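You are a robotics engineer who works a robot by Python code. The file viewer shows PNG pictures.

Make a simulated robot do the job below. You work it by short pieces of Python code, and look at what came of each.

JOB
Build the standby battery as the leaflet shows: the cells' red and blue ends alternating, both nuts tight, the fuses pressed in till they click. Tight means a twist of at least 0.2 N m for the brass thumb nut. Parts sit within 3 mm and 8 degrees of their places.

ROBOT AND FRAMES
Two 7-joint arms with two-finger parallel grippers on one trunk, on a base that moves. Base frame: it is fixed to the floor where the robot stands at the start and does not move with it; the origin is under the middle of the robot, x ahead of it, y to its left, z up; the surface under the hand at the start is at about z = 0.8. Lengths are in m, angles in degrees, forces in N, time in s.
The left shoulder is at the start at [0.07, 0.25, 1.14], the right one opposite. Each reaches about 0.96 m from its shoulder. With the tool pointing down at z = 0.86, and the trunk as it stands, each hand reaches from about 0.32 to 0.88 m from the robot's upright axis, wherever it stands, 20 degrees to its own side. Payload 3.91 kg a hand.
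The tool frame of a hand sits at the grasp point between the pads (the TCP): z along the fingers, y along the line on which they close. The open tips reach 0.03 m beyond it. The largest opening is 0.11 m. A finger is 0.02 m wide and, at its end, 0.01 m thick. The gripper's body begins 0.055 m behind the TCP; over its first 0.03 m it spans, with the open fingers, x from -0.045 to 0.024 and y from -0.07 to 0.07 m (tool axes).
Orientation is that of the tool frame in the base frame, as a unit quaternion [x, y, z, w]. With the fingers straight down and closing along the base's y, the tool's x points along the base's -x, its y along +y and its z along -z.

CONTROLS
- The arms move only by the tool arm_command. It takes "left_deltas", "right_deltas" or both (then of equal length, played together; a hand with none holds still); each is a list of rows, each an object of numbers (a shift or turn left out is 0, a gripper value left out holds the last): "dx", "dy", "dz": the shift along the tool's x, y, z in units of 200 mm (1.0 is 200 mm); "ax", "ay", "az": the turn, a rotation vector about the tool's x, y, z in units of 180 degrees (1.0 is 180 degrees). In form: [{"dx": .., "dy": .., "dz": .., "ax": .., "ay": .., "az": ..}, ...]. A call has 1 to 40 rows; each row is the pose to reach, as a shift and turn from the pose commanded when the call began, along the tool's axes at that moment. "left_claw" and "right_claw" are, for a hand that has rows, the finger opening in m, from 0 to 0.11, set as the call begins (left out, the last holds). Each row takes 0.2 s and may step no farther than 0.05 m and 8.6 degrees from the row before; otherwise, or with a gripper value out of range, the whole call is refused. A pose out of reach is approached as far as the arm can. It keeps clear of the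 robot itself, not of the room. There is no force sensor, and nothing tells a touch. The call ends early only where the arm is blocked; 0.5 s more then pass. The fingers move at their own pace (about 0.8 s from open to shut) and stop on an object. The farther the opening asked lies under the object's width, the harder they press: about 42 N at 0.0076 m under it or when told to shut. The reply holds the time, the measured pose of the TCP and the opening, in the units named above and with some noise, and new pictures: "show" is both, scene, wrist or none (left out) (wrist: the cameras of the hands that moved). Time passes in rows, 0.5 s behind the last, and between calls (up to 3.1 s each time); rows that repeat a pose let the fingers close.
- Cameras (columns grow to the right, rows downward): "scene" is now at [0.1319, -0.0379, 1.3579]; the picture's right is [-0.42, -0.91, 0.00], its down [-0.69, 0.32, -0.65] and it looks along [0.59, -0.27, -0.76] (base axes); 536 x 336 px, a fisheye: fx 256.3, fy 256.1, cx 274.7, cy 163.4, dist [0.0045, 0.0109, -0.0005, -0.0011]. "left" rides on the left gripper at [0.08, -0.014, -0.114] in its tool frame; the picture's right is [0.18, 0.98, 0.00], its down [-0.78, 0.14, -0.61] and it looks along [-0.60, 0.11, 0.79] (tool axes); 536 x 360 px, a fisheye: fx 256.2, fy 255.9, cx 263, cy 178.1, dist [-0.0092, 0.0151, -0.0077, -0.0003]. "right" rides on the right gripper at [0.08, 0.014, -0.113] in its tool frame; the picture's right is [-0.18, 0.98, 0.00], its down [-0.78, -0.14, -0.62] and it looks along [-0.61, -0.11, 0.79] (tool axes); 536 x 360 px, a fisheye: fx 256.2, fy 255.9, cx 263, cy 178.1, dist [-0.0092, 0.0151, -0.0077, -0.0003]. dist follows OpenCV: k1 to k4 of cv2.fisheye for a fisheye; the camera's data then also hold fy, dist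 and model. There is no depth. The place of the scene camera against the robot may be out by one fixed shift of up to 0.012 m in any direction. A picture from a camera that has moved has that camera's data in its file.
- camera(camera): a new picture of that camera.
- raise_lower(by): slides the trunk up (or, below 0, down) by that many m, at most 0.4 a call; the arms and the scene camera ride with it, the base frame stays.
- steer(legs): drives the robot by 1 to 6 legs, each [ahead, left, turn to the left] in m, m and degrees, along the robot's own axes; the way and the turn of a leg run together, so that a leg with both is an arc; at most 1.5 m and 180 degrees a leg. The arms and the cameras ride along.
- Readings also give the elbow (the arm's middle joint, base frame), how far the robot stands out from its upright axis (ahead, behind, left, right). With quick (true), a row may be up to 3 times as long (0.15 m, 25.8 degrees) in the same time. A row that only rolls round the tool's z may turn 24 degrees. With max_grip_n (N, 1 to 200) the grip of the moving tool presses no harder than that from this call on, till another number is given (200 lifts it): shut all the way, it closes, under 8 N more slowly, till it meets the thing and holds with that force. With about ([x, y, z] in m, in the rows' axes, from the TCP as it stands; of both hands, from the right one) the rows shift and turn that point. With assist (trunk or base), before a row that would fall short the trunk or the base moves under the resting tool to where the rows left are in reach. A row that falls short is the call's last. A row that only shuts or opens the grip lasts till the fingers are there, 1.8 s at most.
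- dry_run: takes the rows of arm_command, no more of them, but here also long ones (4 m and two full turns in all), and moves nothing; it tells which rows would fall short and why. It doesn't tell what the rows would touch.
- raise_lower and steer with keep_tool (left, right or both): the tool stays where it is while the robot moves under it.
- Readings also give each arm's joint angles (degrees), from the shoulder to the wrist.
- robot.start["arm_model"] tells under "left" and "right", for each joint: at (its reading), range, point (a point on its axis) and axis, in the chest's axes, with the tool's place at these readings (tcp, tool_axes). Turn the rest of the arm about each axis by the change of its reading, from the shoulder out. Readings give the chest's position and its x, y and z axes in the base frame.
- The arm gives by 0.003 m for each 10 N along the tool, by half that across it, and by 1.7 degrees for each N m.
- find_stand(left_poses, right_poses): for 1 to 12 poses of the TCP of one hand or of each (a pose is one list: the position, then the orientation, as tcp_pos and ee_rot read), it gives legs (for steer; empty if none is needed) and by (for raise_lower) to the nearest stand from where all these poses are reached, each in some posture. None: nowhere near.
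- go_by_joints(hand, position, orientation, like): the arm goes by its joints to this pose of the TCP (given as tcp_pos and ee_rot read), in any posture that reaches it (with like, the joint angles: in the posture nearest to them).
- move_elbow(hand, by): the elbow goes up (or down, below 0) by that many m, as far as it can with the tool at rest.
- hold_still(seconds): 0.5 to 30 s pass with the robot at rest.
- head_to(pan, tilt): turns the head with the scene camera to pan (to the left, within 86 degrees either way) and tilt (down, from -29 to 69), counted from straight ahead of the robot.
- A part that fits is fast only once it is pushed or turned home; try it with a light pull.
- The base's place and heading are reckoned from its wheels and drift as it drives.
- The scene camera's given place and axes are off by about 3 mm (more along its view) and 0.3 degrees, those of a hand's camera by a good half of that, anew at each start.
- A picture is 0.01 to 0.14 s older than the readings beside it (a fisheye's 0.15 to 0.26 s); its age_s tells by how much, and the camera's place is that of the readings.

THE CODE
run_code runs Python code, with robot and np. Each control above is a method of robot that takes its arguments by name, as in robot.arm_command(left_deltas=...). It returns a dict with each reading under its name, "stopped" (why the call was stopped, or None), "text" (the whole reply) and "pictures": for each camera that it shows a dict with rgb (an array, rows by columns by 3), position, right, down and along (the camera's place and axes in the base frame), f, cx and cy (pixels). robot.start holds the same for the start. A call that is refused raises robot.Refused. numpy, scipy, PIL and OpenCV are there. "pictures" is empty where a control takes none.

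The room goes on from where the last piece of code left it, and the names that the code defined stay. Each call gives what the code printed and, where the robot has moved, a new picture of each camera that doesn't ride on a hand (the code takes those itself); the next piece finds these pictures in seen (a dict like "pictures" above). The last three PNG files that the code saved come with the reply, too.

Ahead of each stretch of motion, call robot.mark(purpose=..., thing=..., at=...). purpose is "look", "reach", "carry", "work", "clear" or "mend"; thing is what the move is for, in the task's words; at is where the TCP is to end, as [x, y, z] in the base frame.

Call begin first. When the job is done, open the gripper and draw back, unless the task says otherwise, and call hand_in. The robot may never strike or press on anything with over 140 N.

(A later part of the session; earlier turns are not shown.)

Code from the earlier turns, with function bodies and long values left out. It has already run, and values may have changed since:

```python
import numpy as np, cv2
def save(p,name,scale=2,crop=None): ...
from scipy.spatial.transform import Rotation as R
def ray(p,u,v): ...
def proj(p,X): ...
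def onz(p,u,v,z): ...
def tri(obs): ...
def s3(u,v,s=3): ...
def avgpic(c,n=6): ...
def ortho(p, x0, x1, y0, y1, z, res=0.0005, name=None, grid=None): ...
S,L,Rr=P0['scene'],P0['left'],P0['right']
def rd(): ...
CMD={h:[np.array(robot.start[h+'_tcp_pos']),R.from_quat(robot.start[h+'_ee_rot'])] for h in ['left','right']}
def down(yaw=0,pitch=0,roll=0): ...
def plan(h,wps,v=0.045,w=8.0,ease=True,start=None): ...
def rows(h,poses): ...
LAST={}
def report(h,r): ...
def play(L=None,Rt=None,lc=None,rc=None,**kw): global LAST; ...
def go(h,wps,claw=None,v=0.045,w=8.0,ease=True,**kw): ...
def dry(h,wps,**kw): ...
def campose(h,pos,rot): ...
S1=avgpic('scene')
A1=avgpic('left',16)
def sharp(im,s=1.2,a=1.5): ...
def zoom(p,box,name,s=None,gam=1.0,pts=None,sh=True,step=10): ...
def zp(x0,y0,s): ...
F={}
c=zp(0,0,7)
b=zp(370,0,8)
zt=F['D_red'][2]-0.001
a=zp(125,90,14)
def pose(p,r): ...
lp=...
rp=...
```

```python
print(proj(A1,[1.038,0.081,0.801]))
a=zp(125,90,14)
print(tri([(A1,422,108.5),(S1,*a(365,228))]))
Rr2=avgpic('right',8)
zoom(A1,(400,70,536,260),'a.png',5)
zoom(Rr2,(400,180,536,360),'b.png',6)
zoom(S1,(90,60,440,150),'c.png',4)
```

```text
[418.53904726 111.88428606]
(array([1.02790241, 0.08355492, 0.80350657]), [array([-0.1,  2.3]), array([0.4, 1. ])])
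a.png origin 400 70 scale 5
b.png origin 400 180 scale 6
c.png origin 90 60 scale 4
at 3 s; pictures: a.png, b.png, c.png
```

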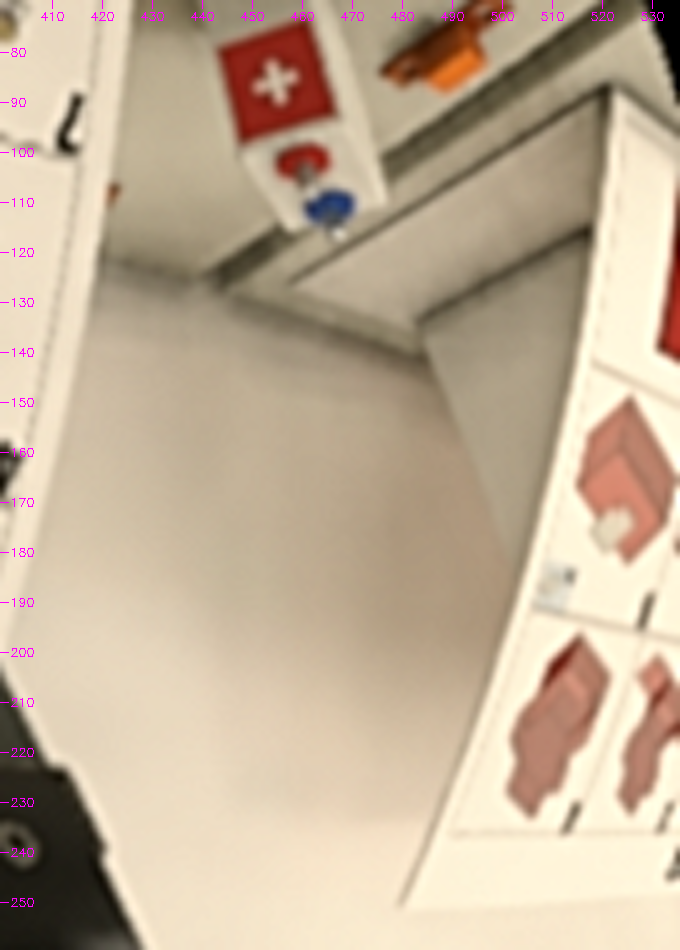

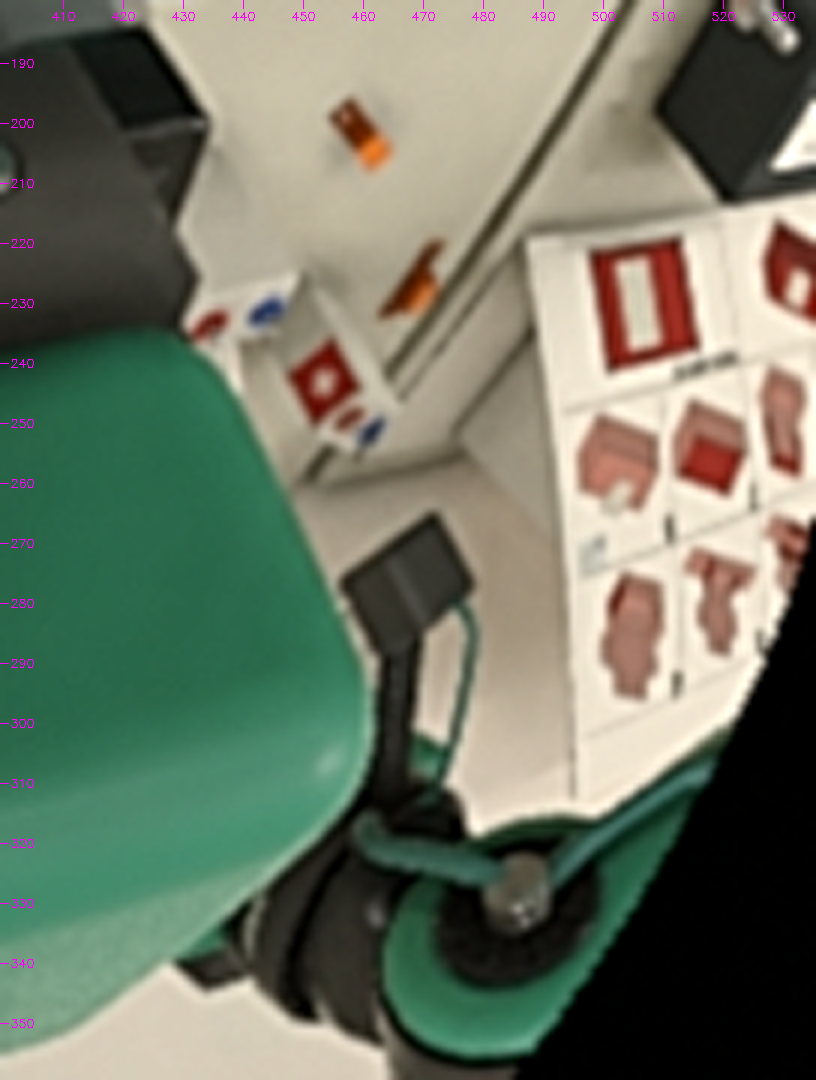

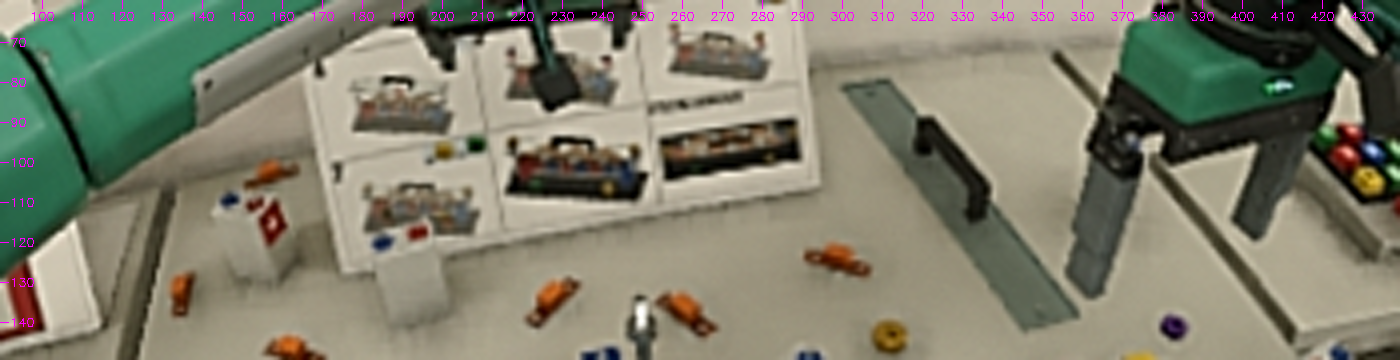

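```python
robot.mark(purpose='reach',thing='cell',at=[0.765,-0.049,0.96])
r=robot.steer(legs=[[0.14,-0.01,-10]],keep_tool='left'); LAST=r
print(r['text'])
def sync(r):
    for h in ['left','right']: CMD[h]=[np.array(r[h+'_tcp_pos']),R.from_quat(r[h+'_ee_rot'])]
sync(r)
S2=avgpic('scene'); save(S2,'a.png',3)
R2=avgpic('right'); save(R2,'b.png',3)
A2=avgpic('left')
```

```text
time_s: 6.1
left_tcp_pos: [0.7636, -0.1709, 1.0203]
left_ee_rot: [0.125, 0.933, -0.044, 0.334]
left_width: 0.1101
left_joint angles: [98.1, 16.0, -94.8, 100.3, -122.1, 80.0, -96.2]
left_elbow: [0.6524, 0.2341, 1.1923]
right_tcp_pos: [0.4515, -0.4783, 1.0614]
right_ee_rot: [0.09, 0.996, 0.001, 0.0]
right_width: 0.1099
right_joint angles: [52.2, 77.0, -26.7, 129.8, -78.9, 115.1, -129.2]
right_elbow: [0.1829, -0.6773, 1.0933]
trunk travel left (down, up): [-0.575, 0.365]
robot x, y, heading: [0.1374, -0.0198, -10.3]
stands out: [0.672, 0.29, 0.401, 0.721]
chest position: [0.1438, -0.0239, 1.1397]
chest axes: [[0.9838, -0.179, -0.004], [0.179, 0.9839, 0.0014], [0.0037, -0.0021, 1.0]]
head pan, tilt: [-24.8, 49.5]
at 6 s; pictures: scene, a.png, b.png
```

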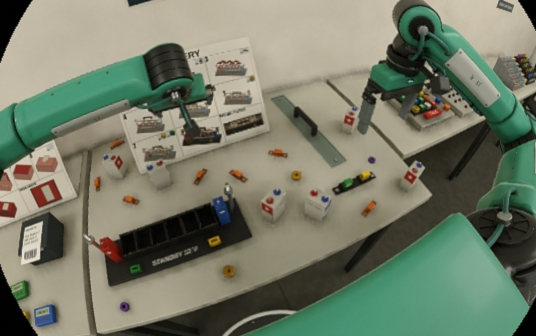

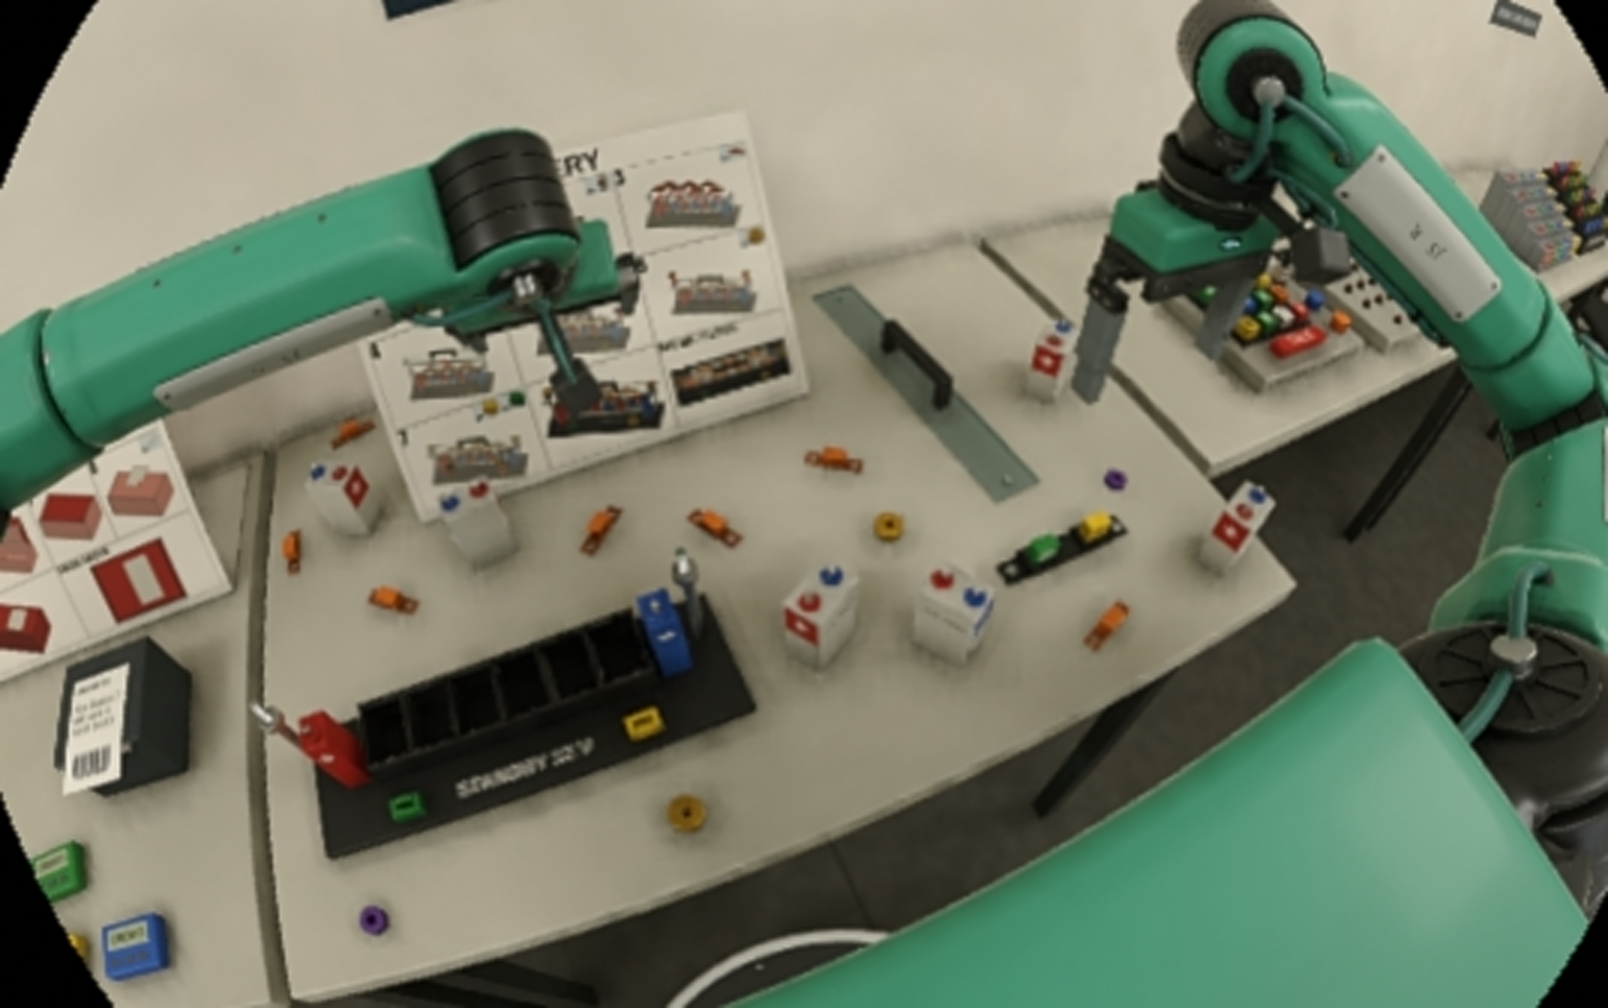

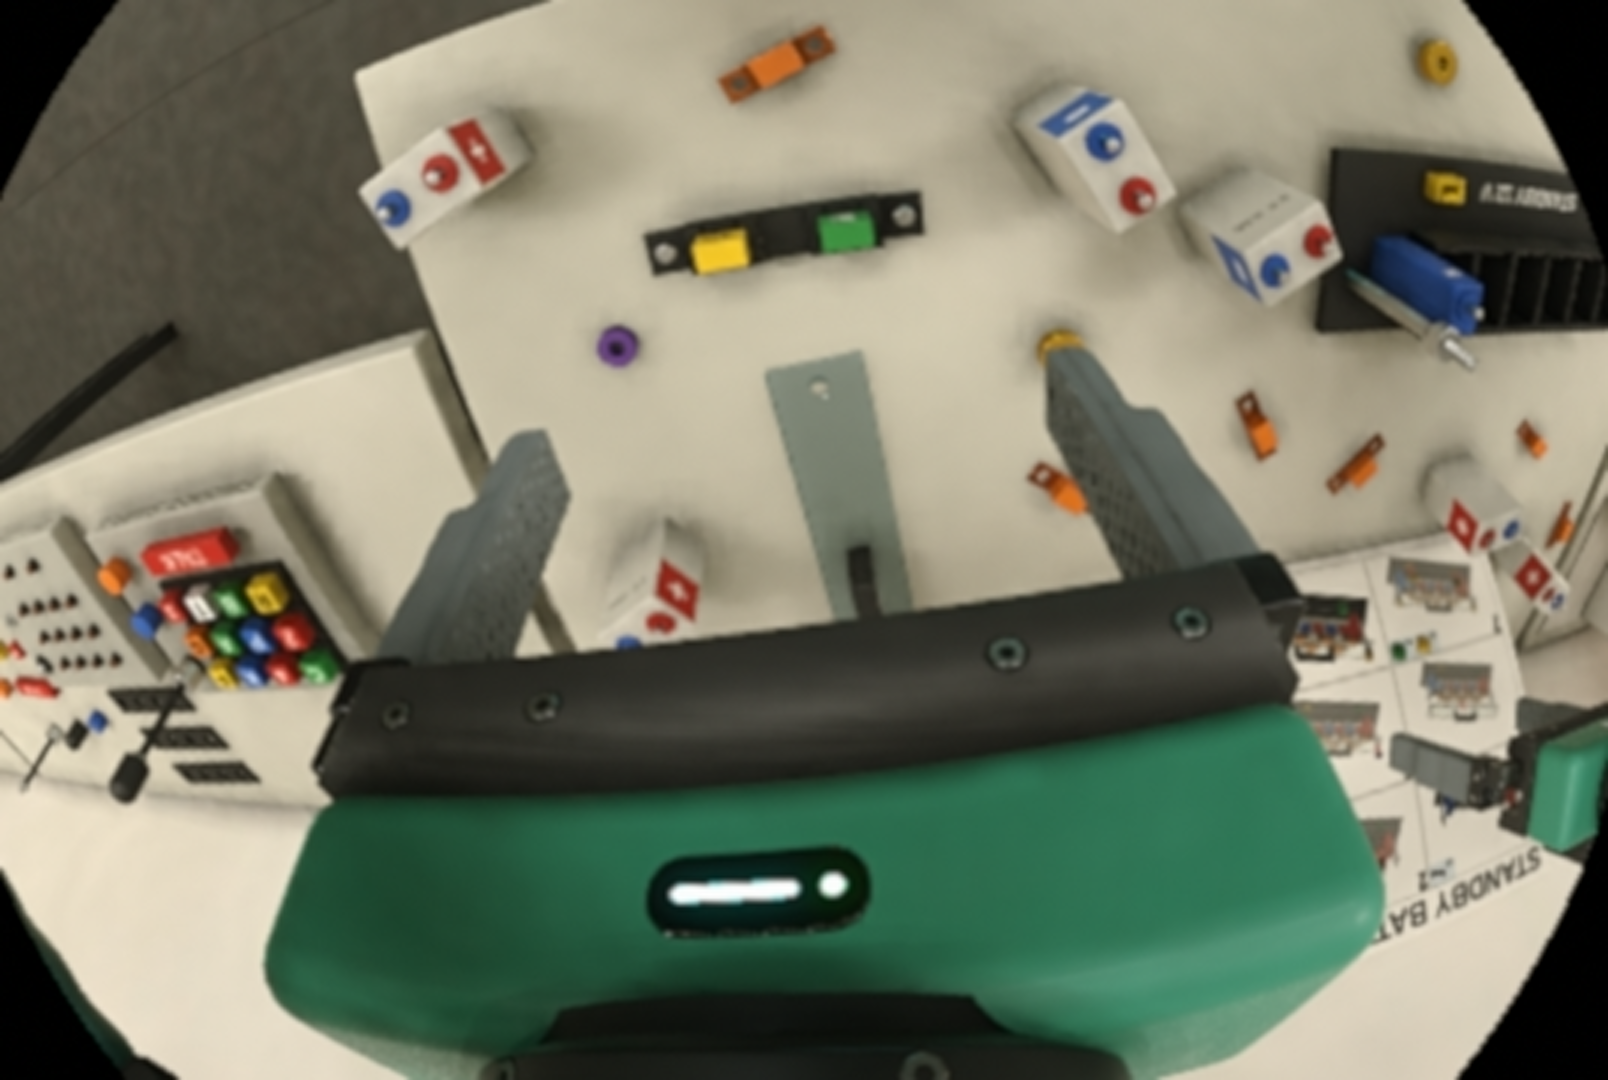

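```python
robot.mark(purpose='reach',thing='cell',at=[0.765,-0.049,0.872])
go('left',[((0.7646,-0.0494,0.95),down(-3))],claw=0.075)
def snap(h,n=6):
    p=avgpic(h,n); p['cam']=h
    if h!='scene':
        p['tcp']=np.array(LAST[h+'_tcp_pos']); p['rot']=R.from_quat(LAST[h+'_ee_rot']); p['w']=LAST[h+'_width']
    return p
B1=snap('left'); save(B1,'a.png',3)
print(LAST['text'])
print(B1['position'],B1['along'],B1['right'])
```

```text
left t 8.4 pos [ 0.7634 -0.0493  0.9506] err mm [-1.2  0.1  0.6] rot err [ 0.11 -0.   -0.09] w 0.075 J [90.7, 26.5, -90.6, 90.8, -89.5, 89.7, -108.5] 
time_s: 8.4
left_tcp_pos: [0.7634, -0.0493, 0.9506]
left_ee_rot: [0.027, 1.0, 0.001, 0.0]
left_width: 0.075
left_joint angles: [90.7, 26.5, -90.6, 90.8, -89.5, 89.7, -108.5]
left_elbow: [0.642, 0.3066, 1.1433]
right_tcp_pos: [0.4512, -0.4784, 1.0615]
right_ee_rot: [0.09, 0.996, 0.001, 0.0]
right_width: 0.1099
right_joint angles: [52.1, 77.1, -26.7, 129.8, -79.0, 115.0, -129.3]
right_elbow: [0.1805, -0.6726, 1.093]
left joints allow a turn about the tool's z of: [60.0, -280.0]
trunk travel left (down, up): [-0.575, 0.365]
robot x, y, heading: [0.1372, -0.0197, -10.3]
stands out: [0.671, 0.29, 0.479, 0.721]
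chest position: [0.1428, -0.022, 1.1396]
chest axes: [[0.9839, -0.1788, -0.0035], [0.1788, 0.9839, 0.0012], [0.0033, -0.0018, 1.0]]
head pan, tilt: [-24.8, 49.5]
[ 0.6824 -0.0575  1.0637] [ 0.6087  0.0774 -0.7897] [-0.1245  0.9922  0.0013]
at 8 s; pictures: scene, a.png
```

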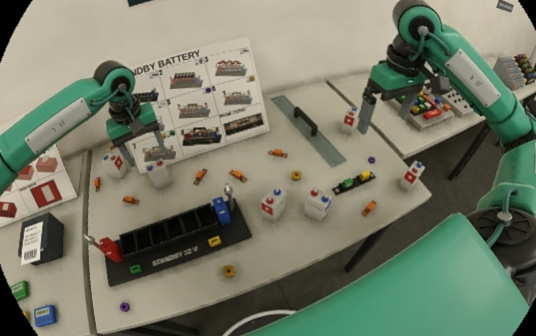

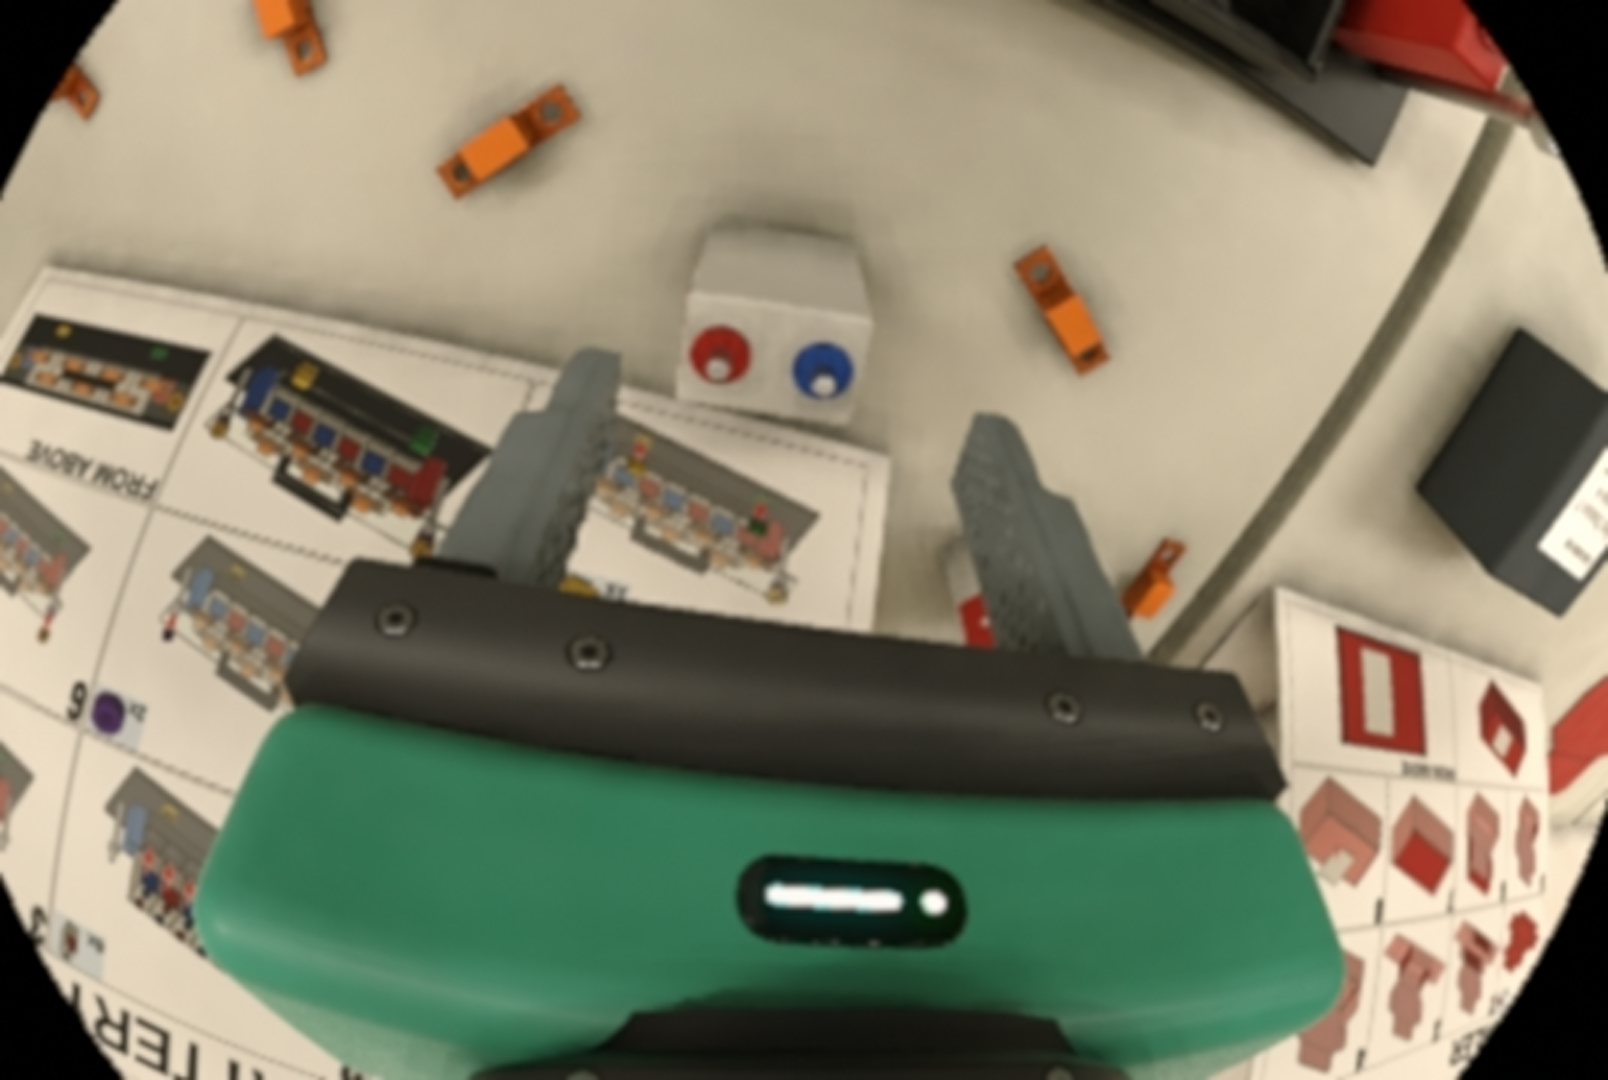

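```python
def camintool(p,tcp,rot):
    M=np.stack([p['right'],p['down'],p['along']],1)
    return (rot.inv().apply(p['position']-np.array(tcp))*1000).round(1), (rot.inv()*R.from_matrix(M)).as_euler('zyx',degrees=True).round(2)
print(camintool(L,robot.start['left_tcp_pos'],R.from_quat(robot.start['left_ee_rot'])))
print(camintool(A1,[0.7638, -0.1693, 1.0206],R.from_quat([0.12, 0.936, -0.043, 0.329])))
print(camintool(A2,[0.7636, -0.1709, 1.0203],R.from_quat([0.125, 0.933, -0.044, 0.334])))
print(camintool(B1,B1['tcp'],B1['rot']))
print(camintool(Rr,robot.start['right_tcp_pos'],R.from_quat(robot.start['right_ee_rot'])))
print(camintool(R2,[0.4515, -0.4783, 1.0614],R.from_quat([0.09, 0.996, 0.001, 0.0])))
print(LAST['left_ee_rot'],LAST['left_tcp_pos'])
for i in range(3):
    p=robot.camera(camera='left')['pictures']['left']; print(p['position'],p['along'])
print(robot.camera(camera='left')['taken'])
```

```text
(array([  80.1,  -15.3, -113.3]), array([ 76.9 , -37.23,  -7.96]))
(array([  82.1,  -13.5, -113.7]), array([ 77.08, -37.36,  -7.95]))
(array([  80.7,  -13.1, -114.1]), array([ 77.17, -37.  ,  -7.85]))
(array([  80.4,  -12.3, -113.1]), array([ 77.11, -37.13,  -7.83]))
(array([  80.7,   15. , -114.6]), array([103.05, -37.34,   7.95]))
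(array([  78.7,   14.3, -115.2]), array([102.96, -37.15,   7.93]))
[0.027, 1.0, 0.001, 0.0] [0.7634, -0.0493, 0.9506]
[ 0.6824 -0.0575  1.0637] [ 0.6087  0.0774 -0.7897]
[ 0.6824 -0.0575  1.0637] [ 0.6087  0.0774 -0.7897]
[ 0.6824 -0.0575  1.0637] [ 0.6087  0.0774 -0.7897]
at 8 s; pictures: none, as the robot has not moved
```

```python
from scipy.optimize import least_squares
from scipy.ndimage import map_coordinates, gaussian_filter1d
def mk(p,h,tcp=None,q=None,ep=1):
    p['cam']=h; p['ep']=ep
    if tcp is not None: p['tcp']=np.array(tcp,float); p['rot']=R.from_quat(q)
    p['given']=(p['position'].copy(),R.from_matrix(np.stack([p['right'],p['down'],p['along']],1)))
    return p
V={}
V['L0']=mk(L,'left',robot.start['left_tcp_pos'],robot.start['left_ee_rot'],0)
V['R0']=mk(Rr,'right',robot.start['right_tcp_pos'],robot.start['right_ee_rot'],0)
V['S1']=mk(S1,'scene',ep=0)
V['A1']=mk(A1,'left',[0.7638, -0.1693, 1.0206],[0.12, 0.936, -0.043, 0.329],0)
V['A2']=mk(A2,'left',[0.7636, -0.1709, 1.0203],[0.125, 0.933, -0.044, 0.334])
V['R2']=mk(R2,'right',[0.4515, -0.4783, 1.0614],[0.09, 0.996, 0.001, 0.0])
V['S2']=mk(S2,'scene')
V['B1']=mk(B1,'left',B1['tcp'],B1['rot'].as_quat())
NOM={'left':(np.array([0.0804,-0.0138,-0.1137]),R.from_euler('zyx',[77.06,-37.2,-7.9],degrees=True)),
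     'right':(np.array([0.080,0.0142,-0.1140]),R.from_euler('zyx',[102.98,-37.23,7.93],degrees=True))}
CAL={'left':np.zeros(6),'right':np.zeros(6),'scene':np.zeros(6),'odo':np.zeros(3)}
def setpose(p,cal=None,d=None):
    cal=cal or CAL; h=p['cam']; c=cal[h]
    if d is None: d=p.get('d',np.zeros(6))
    if h=='scene':
        pos,r=p['given']; pos=pos+r.apply(c[:3])+d[:3]; r=R.from_rotvec(d[3:])*r*R.from_rotvec(c[3:])
    else:
        t=p['tcp']+d[:3]; rt=R.from_rotvec(d[3:])*p['rot']
        pos=t+rt.apply(NOM[h][0]+c[:3]); r=rt*NOM[h][1]*R.from_rotvec(c[3:])
    if p['ep']==0:
        o=cal['odo']; ro=R.from_rotvec([0,0,o[2]]); c0=np.array([0.6,-0.1,0]); pos=ro.apply(pos-c0)+c0+[o[0],o[1],0]; r=ro*r
    M=r.as_matrix(); p['position']=pos; p['right'],p['down'],p['along']=M[:,0],M[:,1],M[:,2]
    return p
for v in V.values(): setpose(v)
def snap(h,name=None,n=6):
    p=avgpic(h,n)
    if h=='scene': mk(p,h)
    else: mk(p,h,LAST[h+'_tcp_pos'],LAST[h+'_ee_rot']); p['w']=LAST[h+'_width']
    setpose(p)
    if name: V[name]=p
    return p
def chan(p,kind):
    f=p['rgb'].astype(np.float32); r,g,b=f[...,0],f[...,1],f[...,2]
    if kind=='red': return r-g
    if kind=='blue': return b-r
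    if kind=='dark': return -(r+g+b)/3
    if kind=='bright': return (r+g+b)/3
    if kind=='orange': return r-b
    if kind=='yellow': return (r+g)/2-b
    if kind=='green': return g-r
    if kind=='purple': return b-g
    if kind=='notg': return -g
    if kind=='notr': return -r
    if kind=='notb': return -b
def samp(img,uv): return map_coordinates(img,[uv[...,1],uv[...,0]],order=3,mode='nearest',prefilter=True)
def disc(p,X0,r0,kind,search=0.006,edge=None,axes=None,span=0.45):
    """centre of a flat round patch near X0; returns X, radius, rms"""
    X=np.array(X0,float); e1,e2=(np.array([1.,0,0]),np.array([0,1.,0])) if axes is None else axes
    img=chan(p,kind)
    if search>0:
        g=np.arange(-search-r0,search+r0,0.0004); A,B=np.meshgrid(g,g,indexing='ij')
        val=samp(img,proj(p,X+A[...,None]*e1+B[...,None]*e2)).astype(np.float32)
        k=np.arange(-int(1.35*r0/0.0004),int(1.35*r0/0.0004)+1)*0.0004; ka,kb=np.meshgrid(k,k); rr=np.hypot(ka,kb)
        inn=(rr<r0)&(rr>0.4*r0); out=(rr>r0)&(rr<1.35*r0); ker=(inn/inn.sum()-out/out.sum()).astype(np.float32)
        sc=cv2.filter2D(val,-1,ker); sc[np.hypot(A,B)>search]=-1e9
        i=np.unravel_index(sc.argmax(),sc.shape); X=X+A[i]*e1+B[i]*e2
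    img=chan(p,edge or kind); rad=r0
    for it in range(2):
        th=np.linspace(0,2*np.pi,48,endpoint=False); rs=np.linspace(r0*(1-span),r0*(1+span),61)
        D=np.cos(th)[:,None]*e1+np.sin(th)[:,None]*e2
        val=samp(img,proj(p,X+D[:,None,:]*rs[None,:,None]))
        gr=-gaussian_filter1d(val,2,axis=1,order=1); j=gr.argmax(1); w=gr.max(1); ok=(w>0.5*np.percentile(w,70))&(j>1)&(j<59)
        a=np.cos(th)*rs[j]; b=np.sin(th)*rs[j]
        s=least_squares(lambda x:(np.hypot(a-x[0],b-x[1])-x[2])[ok],[0,0,r0],loss='cauchy',f_scale=0.0002)
        X=X+s.x[0]*e1+s.x[1]*e2; rad=s.x[2]
    return X,rad,np.median(np.abs(s.fun))
OBS={}; PT={}
def addobs(pt,view,uv,sig=0.3): OBS[(pt,view)]=(np.array(uv,float),sig)
def adddisc(pt,view,r0=0.008,search=0.006,kind=None,edge=None,sig=0.25):
    kind=kind or pt.split('_')[1]
    X,rad,e=disc(V[view],PT[pt],r0,kind,search,edge or {'red':'notg','blue':'notr'}.get(kind))
    addobs(pt,view,proj(V[view],X),sig); print(pt,view,X.round(4),'r %.2f e %.2f'%(rad*1000,e*1000)); return X
for k in 'ABCDE':
    for c in ['red','blue']: PT[k+'_'+c]=F[k+'_'+c].copy(); 
PT['C_red']=onz(S2,*s3(1243,511),0.877); PT['C_blue']=onz(S2,*s3(1256,496),0.877)
PT['F_red']=onz(S2,*s3(1053,340),0.877); PT['F_blue']=onz(S2,*s3(1064,328),0.877)
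for k in PT: PT[k][2]=0.877
for k,vs in dict(A=['L0','S1','S2','R2'],B=['L0','R0','S1','S2','R2'],C=['R0','S1','S2','R2'],D=['A1','A2','B1','S2'],E=['A1','A2','S2'],F=['S2']).items():
    for c in ['red','blue']:
        for v in vs: adddisc(k+'_'+c,v,search=0.009)
```

```text
A_red L0 [ 0.5141 -0.2355  0.877 ] r 7.78 e 0.15
A_red S1 [ 0.5154 -0.2434  0.877 ] r 7.71 e 0.28
A_red S2 [ 0.5151 -0.2454  0.877 ] r 8.00 e 0.26
A_red R2 [ 0.5186 -0.2474  0.877 ] r 7.82 e 0.15
A_blue L0 [ 0.5237 -0.2615  0.877 ] r 7.90 e 0.19
A_blue S1 [ 0.5253 -0.2696  0.877 ] r 7.86 e 0.73
A_blue S2 [ 0.5254 -0.272   0.877 ] r 8.68 e 0.18
A_blue R2 [ 0.5282 -0.2729  0.877 ] r 8.05 e 0.18
B_red L0 [ 0.4741 -0.3262  0.877 ] r 7.80 e 0.21
B_red R0 [ 0.4766 -0.3327  0.877 ] r 7.95 e 0.15
B_red S1 [ 0.4748 -0.3366  0.877 ] r 8.57 e 0.27
B_red S2 [ 0.4743 -0.3382  0.877 ] r 8.59 e 0.30
B_red R2 [ 0.4783 -0.337   0.877 ] r 8.01 e 0.12
B_blue L0 [ 0.4486 -0.3359  0.877 ] r 8.10 e 0.13
B_blue R0 [ 0.4508 -0.3425  0.877 ] r 8.04 e 0.16
B_blue S1 [ 0.4487 -0.3462  0.877 ] r 8.05 e 0.20
B_blue S2 [ 0.4476 -0.3481  0.877 ] r 8.48 e 0.18
B_blue R2 [ 0.4525 -0.3463  0.877 ] r 8.11 e 0.14
C_red R0 [ 0.3709 -0.595   0.877 ] r 7.97 e 0.12
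C_red S1 [ 0.3676 -0.6056  0.877 ] r 8.57 e 0.10
C_red S2 [ 0.3627 -0.6069  0.877 ] r 8.70 e 0.36
C_red R2 [ 0.3694 -0.5982  0.877 ] r 8.15 e 0.16
C_blue R0 [ 0.3737 -0.6224  0.877 ] r 8.01 e 0.11
C_blue S1 [ 0.3688 -0.632   0.877 ] r 7.58 e 0.24
C_blue S2 [ 0.3653 -0.6336  0.877 ] r 7.87 e 0.20
C_blue R2 [ 0.3719 -0.6254  0.877 ] r 8.20 e 0.08
D_red A1 [ 0.7676 -0.0621  0.877 ] r 8.27 e 0.16
D_red A2 [ 0.7695 -0.0661  0.877 ] r 8.26 e 0.24
D_red B1 [ 0.769  -0.0664  0.877 ] r 8.20 e 0.14
D_red S2 [ 0.7719 -0.0685  0.877 ] r 8.32 e 0.23
D_blue A1 [ 0.7687 -0.0343  0.877 ] r 8.33 e 0.19
D_blue A2 [ 0.7707 -0.0385  0.877 ] r 8.34 e 0.20
D_blue B1 [ 0.7703 -0.0388  0.877 ] r 8.20 e 0.10
D_blue S2 [ 0.7738 -0.0394  0.877 ] r 7.80 e 0.29
E_red A1 [0.8746 0.0571 0.877 ] r 8.01 e 0.26
E_red A2 [0.8771 0.053  0.877 ] r 8.07 e 0.21
E_red S2 [0.8853 0.0545 0.877 ] r 8.35 e 0.28
E_blue A1 [0.8923 0.0791 0.877 ] r 7.86 e 0.52
E_blue A2 [0.8952 0.0746 0.877 ] r 8.06 e 0.34
E_blue S2 [0.903  0.0776 0.877 ] r 7.99 e 0.34
F_red S2 [ 0.627  -0.6271  0.877 ] r 7.60 e 0.18
F_blue S2 [ 0.637  -0.6524  0.877 ] r 7.93 e 0.18
at 8 s; pictures: none, as the robot has not moved
```

```python
def ba(extra=None,verbose=True,fixed=()):
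    pts=sorted({k[0] for k in OBS}); vs=sorted({k[1] for k in OBS})
    ip={k:i for i,k in enumerate(pts)}; iv={k:i for i,k in enumerate(vs)}
    x0=np.r_[CAL['left'],CAL['right'],CAL['scene'],CAL['odo'],np.concatenate([V[v].get('d',np.zeros(6)) for v in vs]),np.concatenate([PT[k] for k in pts])]
    byv={v:[k[0] for k in OBS if k[1]==v] for v in vs}
    UV={v:np.array([OBS[(k,v)][0] for k in byv[v]]) for v in vs}; SG={v:np.array([OBS[(k,v)][1] for k in byv[v]]) for v in vs}
    IX={v:[ip[k] for k in byv[v]] for v in vs}
    W={v:{k:x for k,x in V[v].items() if k!='rgb'} for v in vs}
    def un(x): return {'left':x[:6],'right':x[6:12],'scene':x[12:18],'odo':x[18:21]},x[21:21+6*len(vs)].reshape(-1,6),x[21+6*len(vs):].reshape(-1,3)
    d2=np.radians
    def fun(x):
        cal,D,X=un(x); o=[]
        for v in vs:
            p=setpose(W[v],cal,D[iv[v]]); o.append(((proj(p,X[IX[v]])-UV[v])/SG[v][:,None]).ravel())
        o=[np.concatenate(o)]; o[0]=np.sign(o[0])*np.sqrt(8*(np.sqrt(1+o[0]**2/4)-1))
        for h in ['left','right']: o.append(cal[h]/np.r_[[0.002]*3,[d2(0.25)]*3])
        o.append(cal['scene']/np.r_[[0.008]*3,[d2(0.4)]*3]); o.append(cal['odo']/[0.005,0.005,d2(0.5)])
        for v in vs: o.append(D[iv[v]]/(np.r_[[0.0012]*3,[d2(0.12)]*3] if V[v]['cam']=='scene' else np.r_[[0.0003]*3,[d2(0.07)]*3]))
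        o.append((X-x0[21+6*len(vs):].reshape(-1,3)).ravel()/0.05)
        if extra: o.append(np.array(extra({k:X[ip[k]] for k in pts},cal),float).ravel())
        return np.concatenate(o)
    s=least_squares(fun,x0,x_scale=0.001,method='lm' ,max_nfev=20000)
    cal,D,X=un(s.x)
    for k in cal: CAL[k]=cal[k].copy()
    for v in vs: V[v]['d']=D[iv[v]].copy()
    for v in V: setpose(V[v])
    for k in pts: PT[k]=X[ip[k]].copy()
    cov=np.linalg.pinv(s.jac.T@s.jac); sd=np.sqrt(np.diag(cov)); global SD; SD={k:sd[21+6*len(vs):].reshape(-1,3)[ip[k]] for k in pts}
    if verbose:
        print('cost',s.cost,'n',len(s.fun)-len(x0))
        for i,h in enumerate(['left','right','scene']): print(h,(cal[h][:3]*1000).round(2),np.degrees(cal[h][3:]).round(2),'sd',(sd[6*i:6*i+3]*1000).round(2),np.degrees(sd[6*i+3:6*i+6]).round(2))
        print('odo',(cal['odo'][:2]*1000).round(1),np.degrees(cal['odo'][2]).round(2))
        for (k,v),(uv,sg) in OBS.items():
            e=proj(V[v],PT[k])-uv
            if np.abs(e).max()>2.5*sg: print('  big',k,v,e.round(2))
    return s
def showpts(pre=''):
    for k in sorted(PT):
        if k.startswith(pre): print(k,PT[k].round(4),(SD[k]*1000).round(1) if k in SD else '')
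def cons(X,cal):
    o=[]; zs=[X[k][2] for k in X if k[0] in 'ABCDEF' and k[1]=='_']; o+=list((np.array(zs)-np.mean(zs))/0.0002)
    ds=[np.linalg.norm(X[k+'_red']-X[k+'_blue']) for k in 'ABCDEF' if k+'_red' in X]; o+=list((np.array(ds)-np.mean(ds))/0.0002)
    zs=[X[k][2] for k in X if k[0]=='h' and k[1].isdigit()]
    if zs: o+=list((np.array(zs)-np.mean(zs))/0.0002)
    return o
a=zp(130,40,6); b=zp(110,125,9); c=zp(385,100,10)
for n,o in dict(
 ysl=[('L0',a(498,193)),('S1',b(1096,543)),('R0',c(540,297)),('S2',s3(642,720)),('R2',s3(1453,190))],
 gsl=[('L0',a(1216,441)),('S1',b(426,681)),('R0',c(1161,367)),('S2',s3(404,804))],
 minus=[('L0',a(260,339)),('S1',b(1190,314)),('R0',c(447,595)),('S2',s3(665,636))],
 ).items():
    PT[n]=F[n].copy()
    for v,uv in o: addobs(n,v,uv,0.6 if v in('S2','R2') else 0.35)
s=ba(cons); showpts()
ortho(V['S2'],0.33,1.1,-0.72,0.28,0.802,0.0007,'a.png',0.05)
ortho(V['B1'],0.6,1.0,-0.42,0.22,0.802,0.0004,'b.png',0.05)
ortho(V['R2'],0.33,0.85,-0.72,0.1,0.802,0.0005,'c.png',0.05);
```

```text
cost 18.956432691924256 n 128
left [ 0.43 -1.25 -0.07] [-0.29  0.06 -0.38] sd [1.39 1.59 0.8 ] [0.17 0.15 0.13]
right [ 1.68  0.1  -1.66] [-0.06  0.15 -0.09] sd [1.51 1.57 1.32] [0.2  0.15 0.13]
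scene [-6.09  3.21 10.83] [ 0.14  0.16 -0.1 ] sd [2.42 3.26 1.84] [0.28 0.19 0.13]
odo [ 1.7 -3.6] -0.44
A_blue [ 0.5284 -0.2688  0.8741] [1.4 1.5 1.4]
A_red [ 0.5186 -0.2426  0.8741] [1.4 1.5 1.4]
B_blue [ 0.4519 -0.3437  0.8741] [1.4 1.5 1.4]
B_red [ 0.4781 -0.3341  0.8741] [1.4 1.5 1.4]
C_blue [ 0.3714 -0.6275  0.8741] [1.8 2.4 1.4]
C_red [ 0.3688 -0.5997  0.8742] [1.7 2.3 1.4]
D_blue [ 0.7723 -0.0395  0.8741] [1.4 1.8 1.4]
D_red [ 0.7712 -0.0674  0.8741] [1.4 1.7 1.4]
E_blue [0.8975 0.0748 0.8741] [1.8 2.2 1.4]
E_red [0.8799 0.0531 0.8741] [1.8 2.1 1.4]
F_blue [ 0.6401 -0.6457  0.8741] [2.3 2.9 1.4]
F_red [ 0.6297 -0.6198  0.8741] [2.3 2.9 1.4]
gsl [0.5618 0.0983 0.8221] [1.8 2.2 2.7]
minus [ 0.5554 -0.1425  0.8696] [1.5 1.6 1.8]
ysl [ 0.5282 -0.0974  0.8221] [1.5 1.7 2. ]
at 8 s; pictures: a.png, b.png, c.png
```

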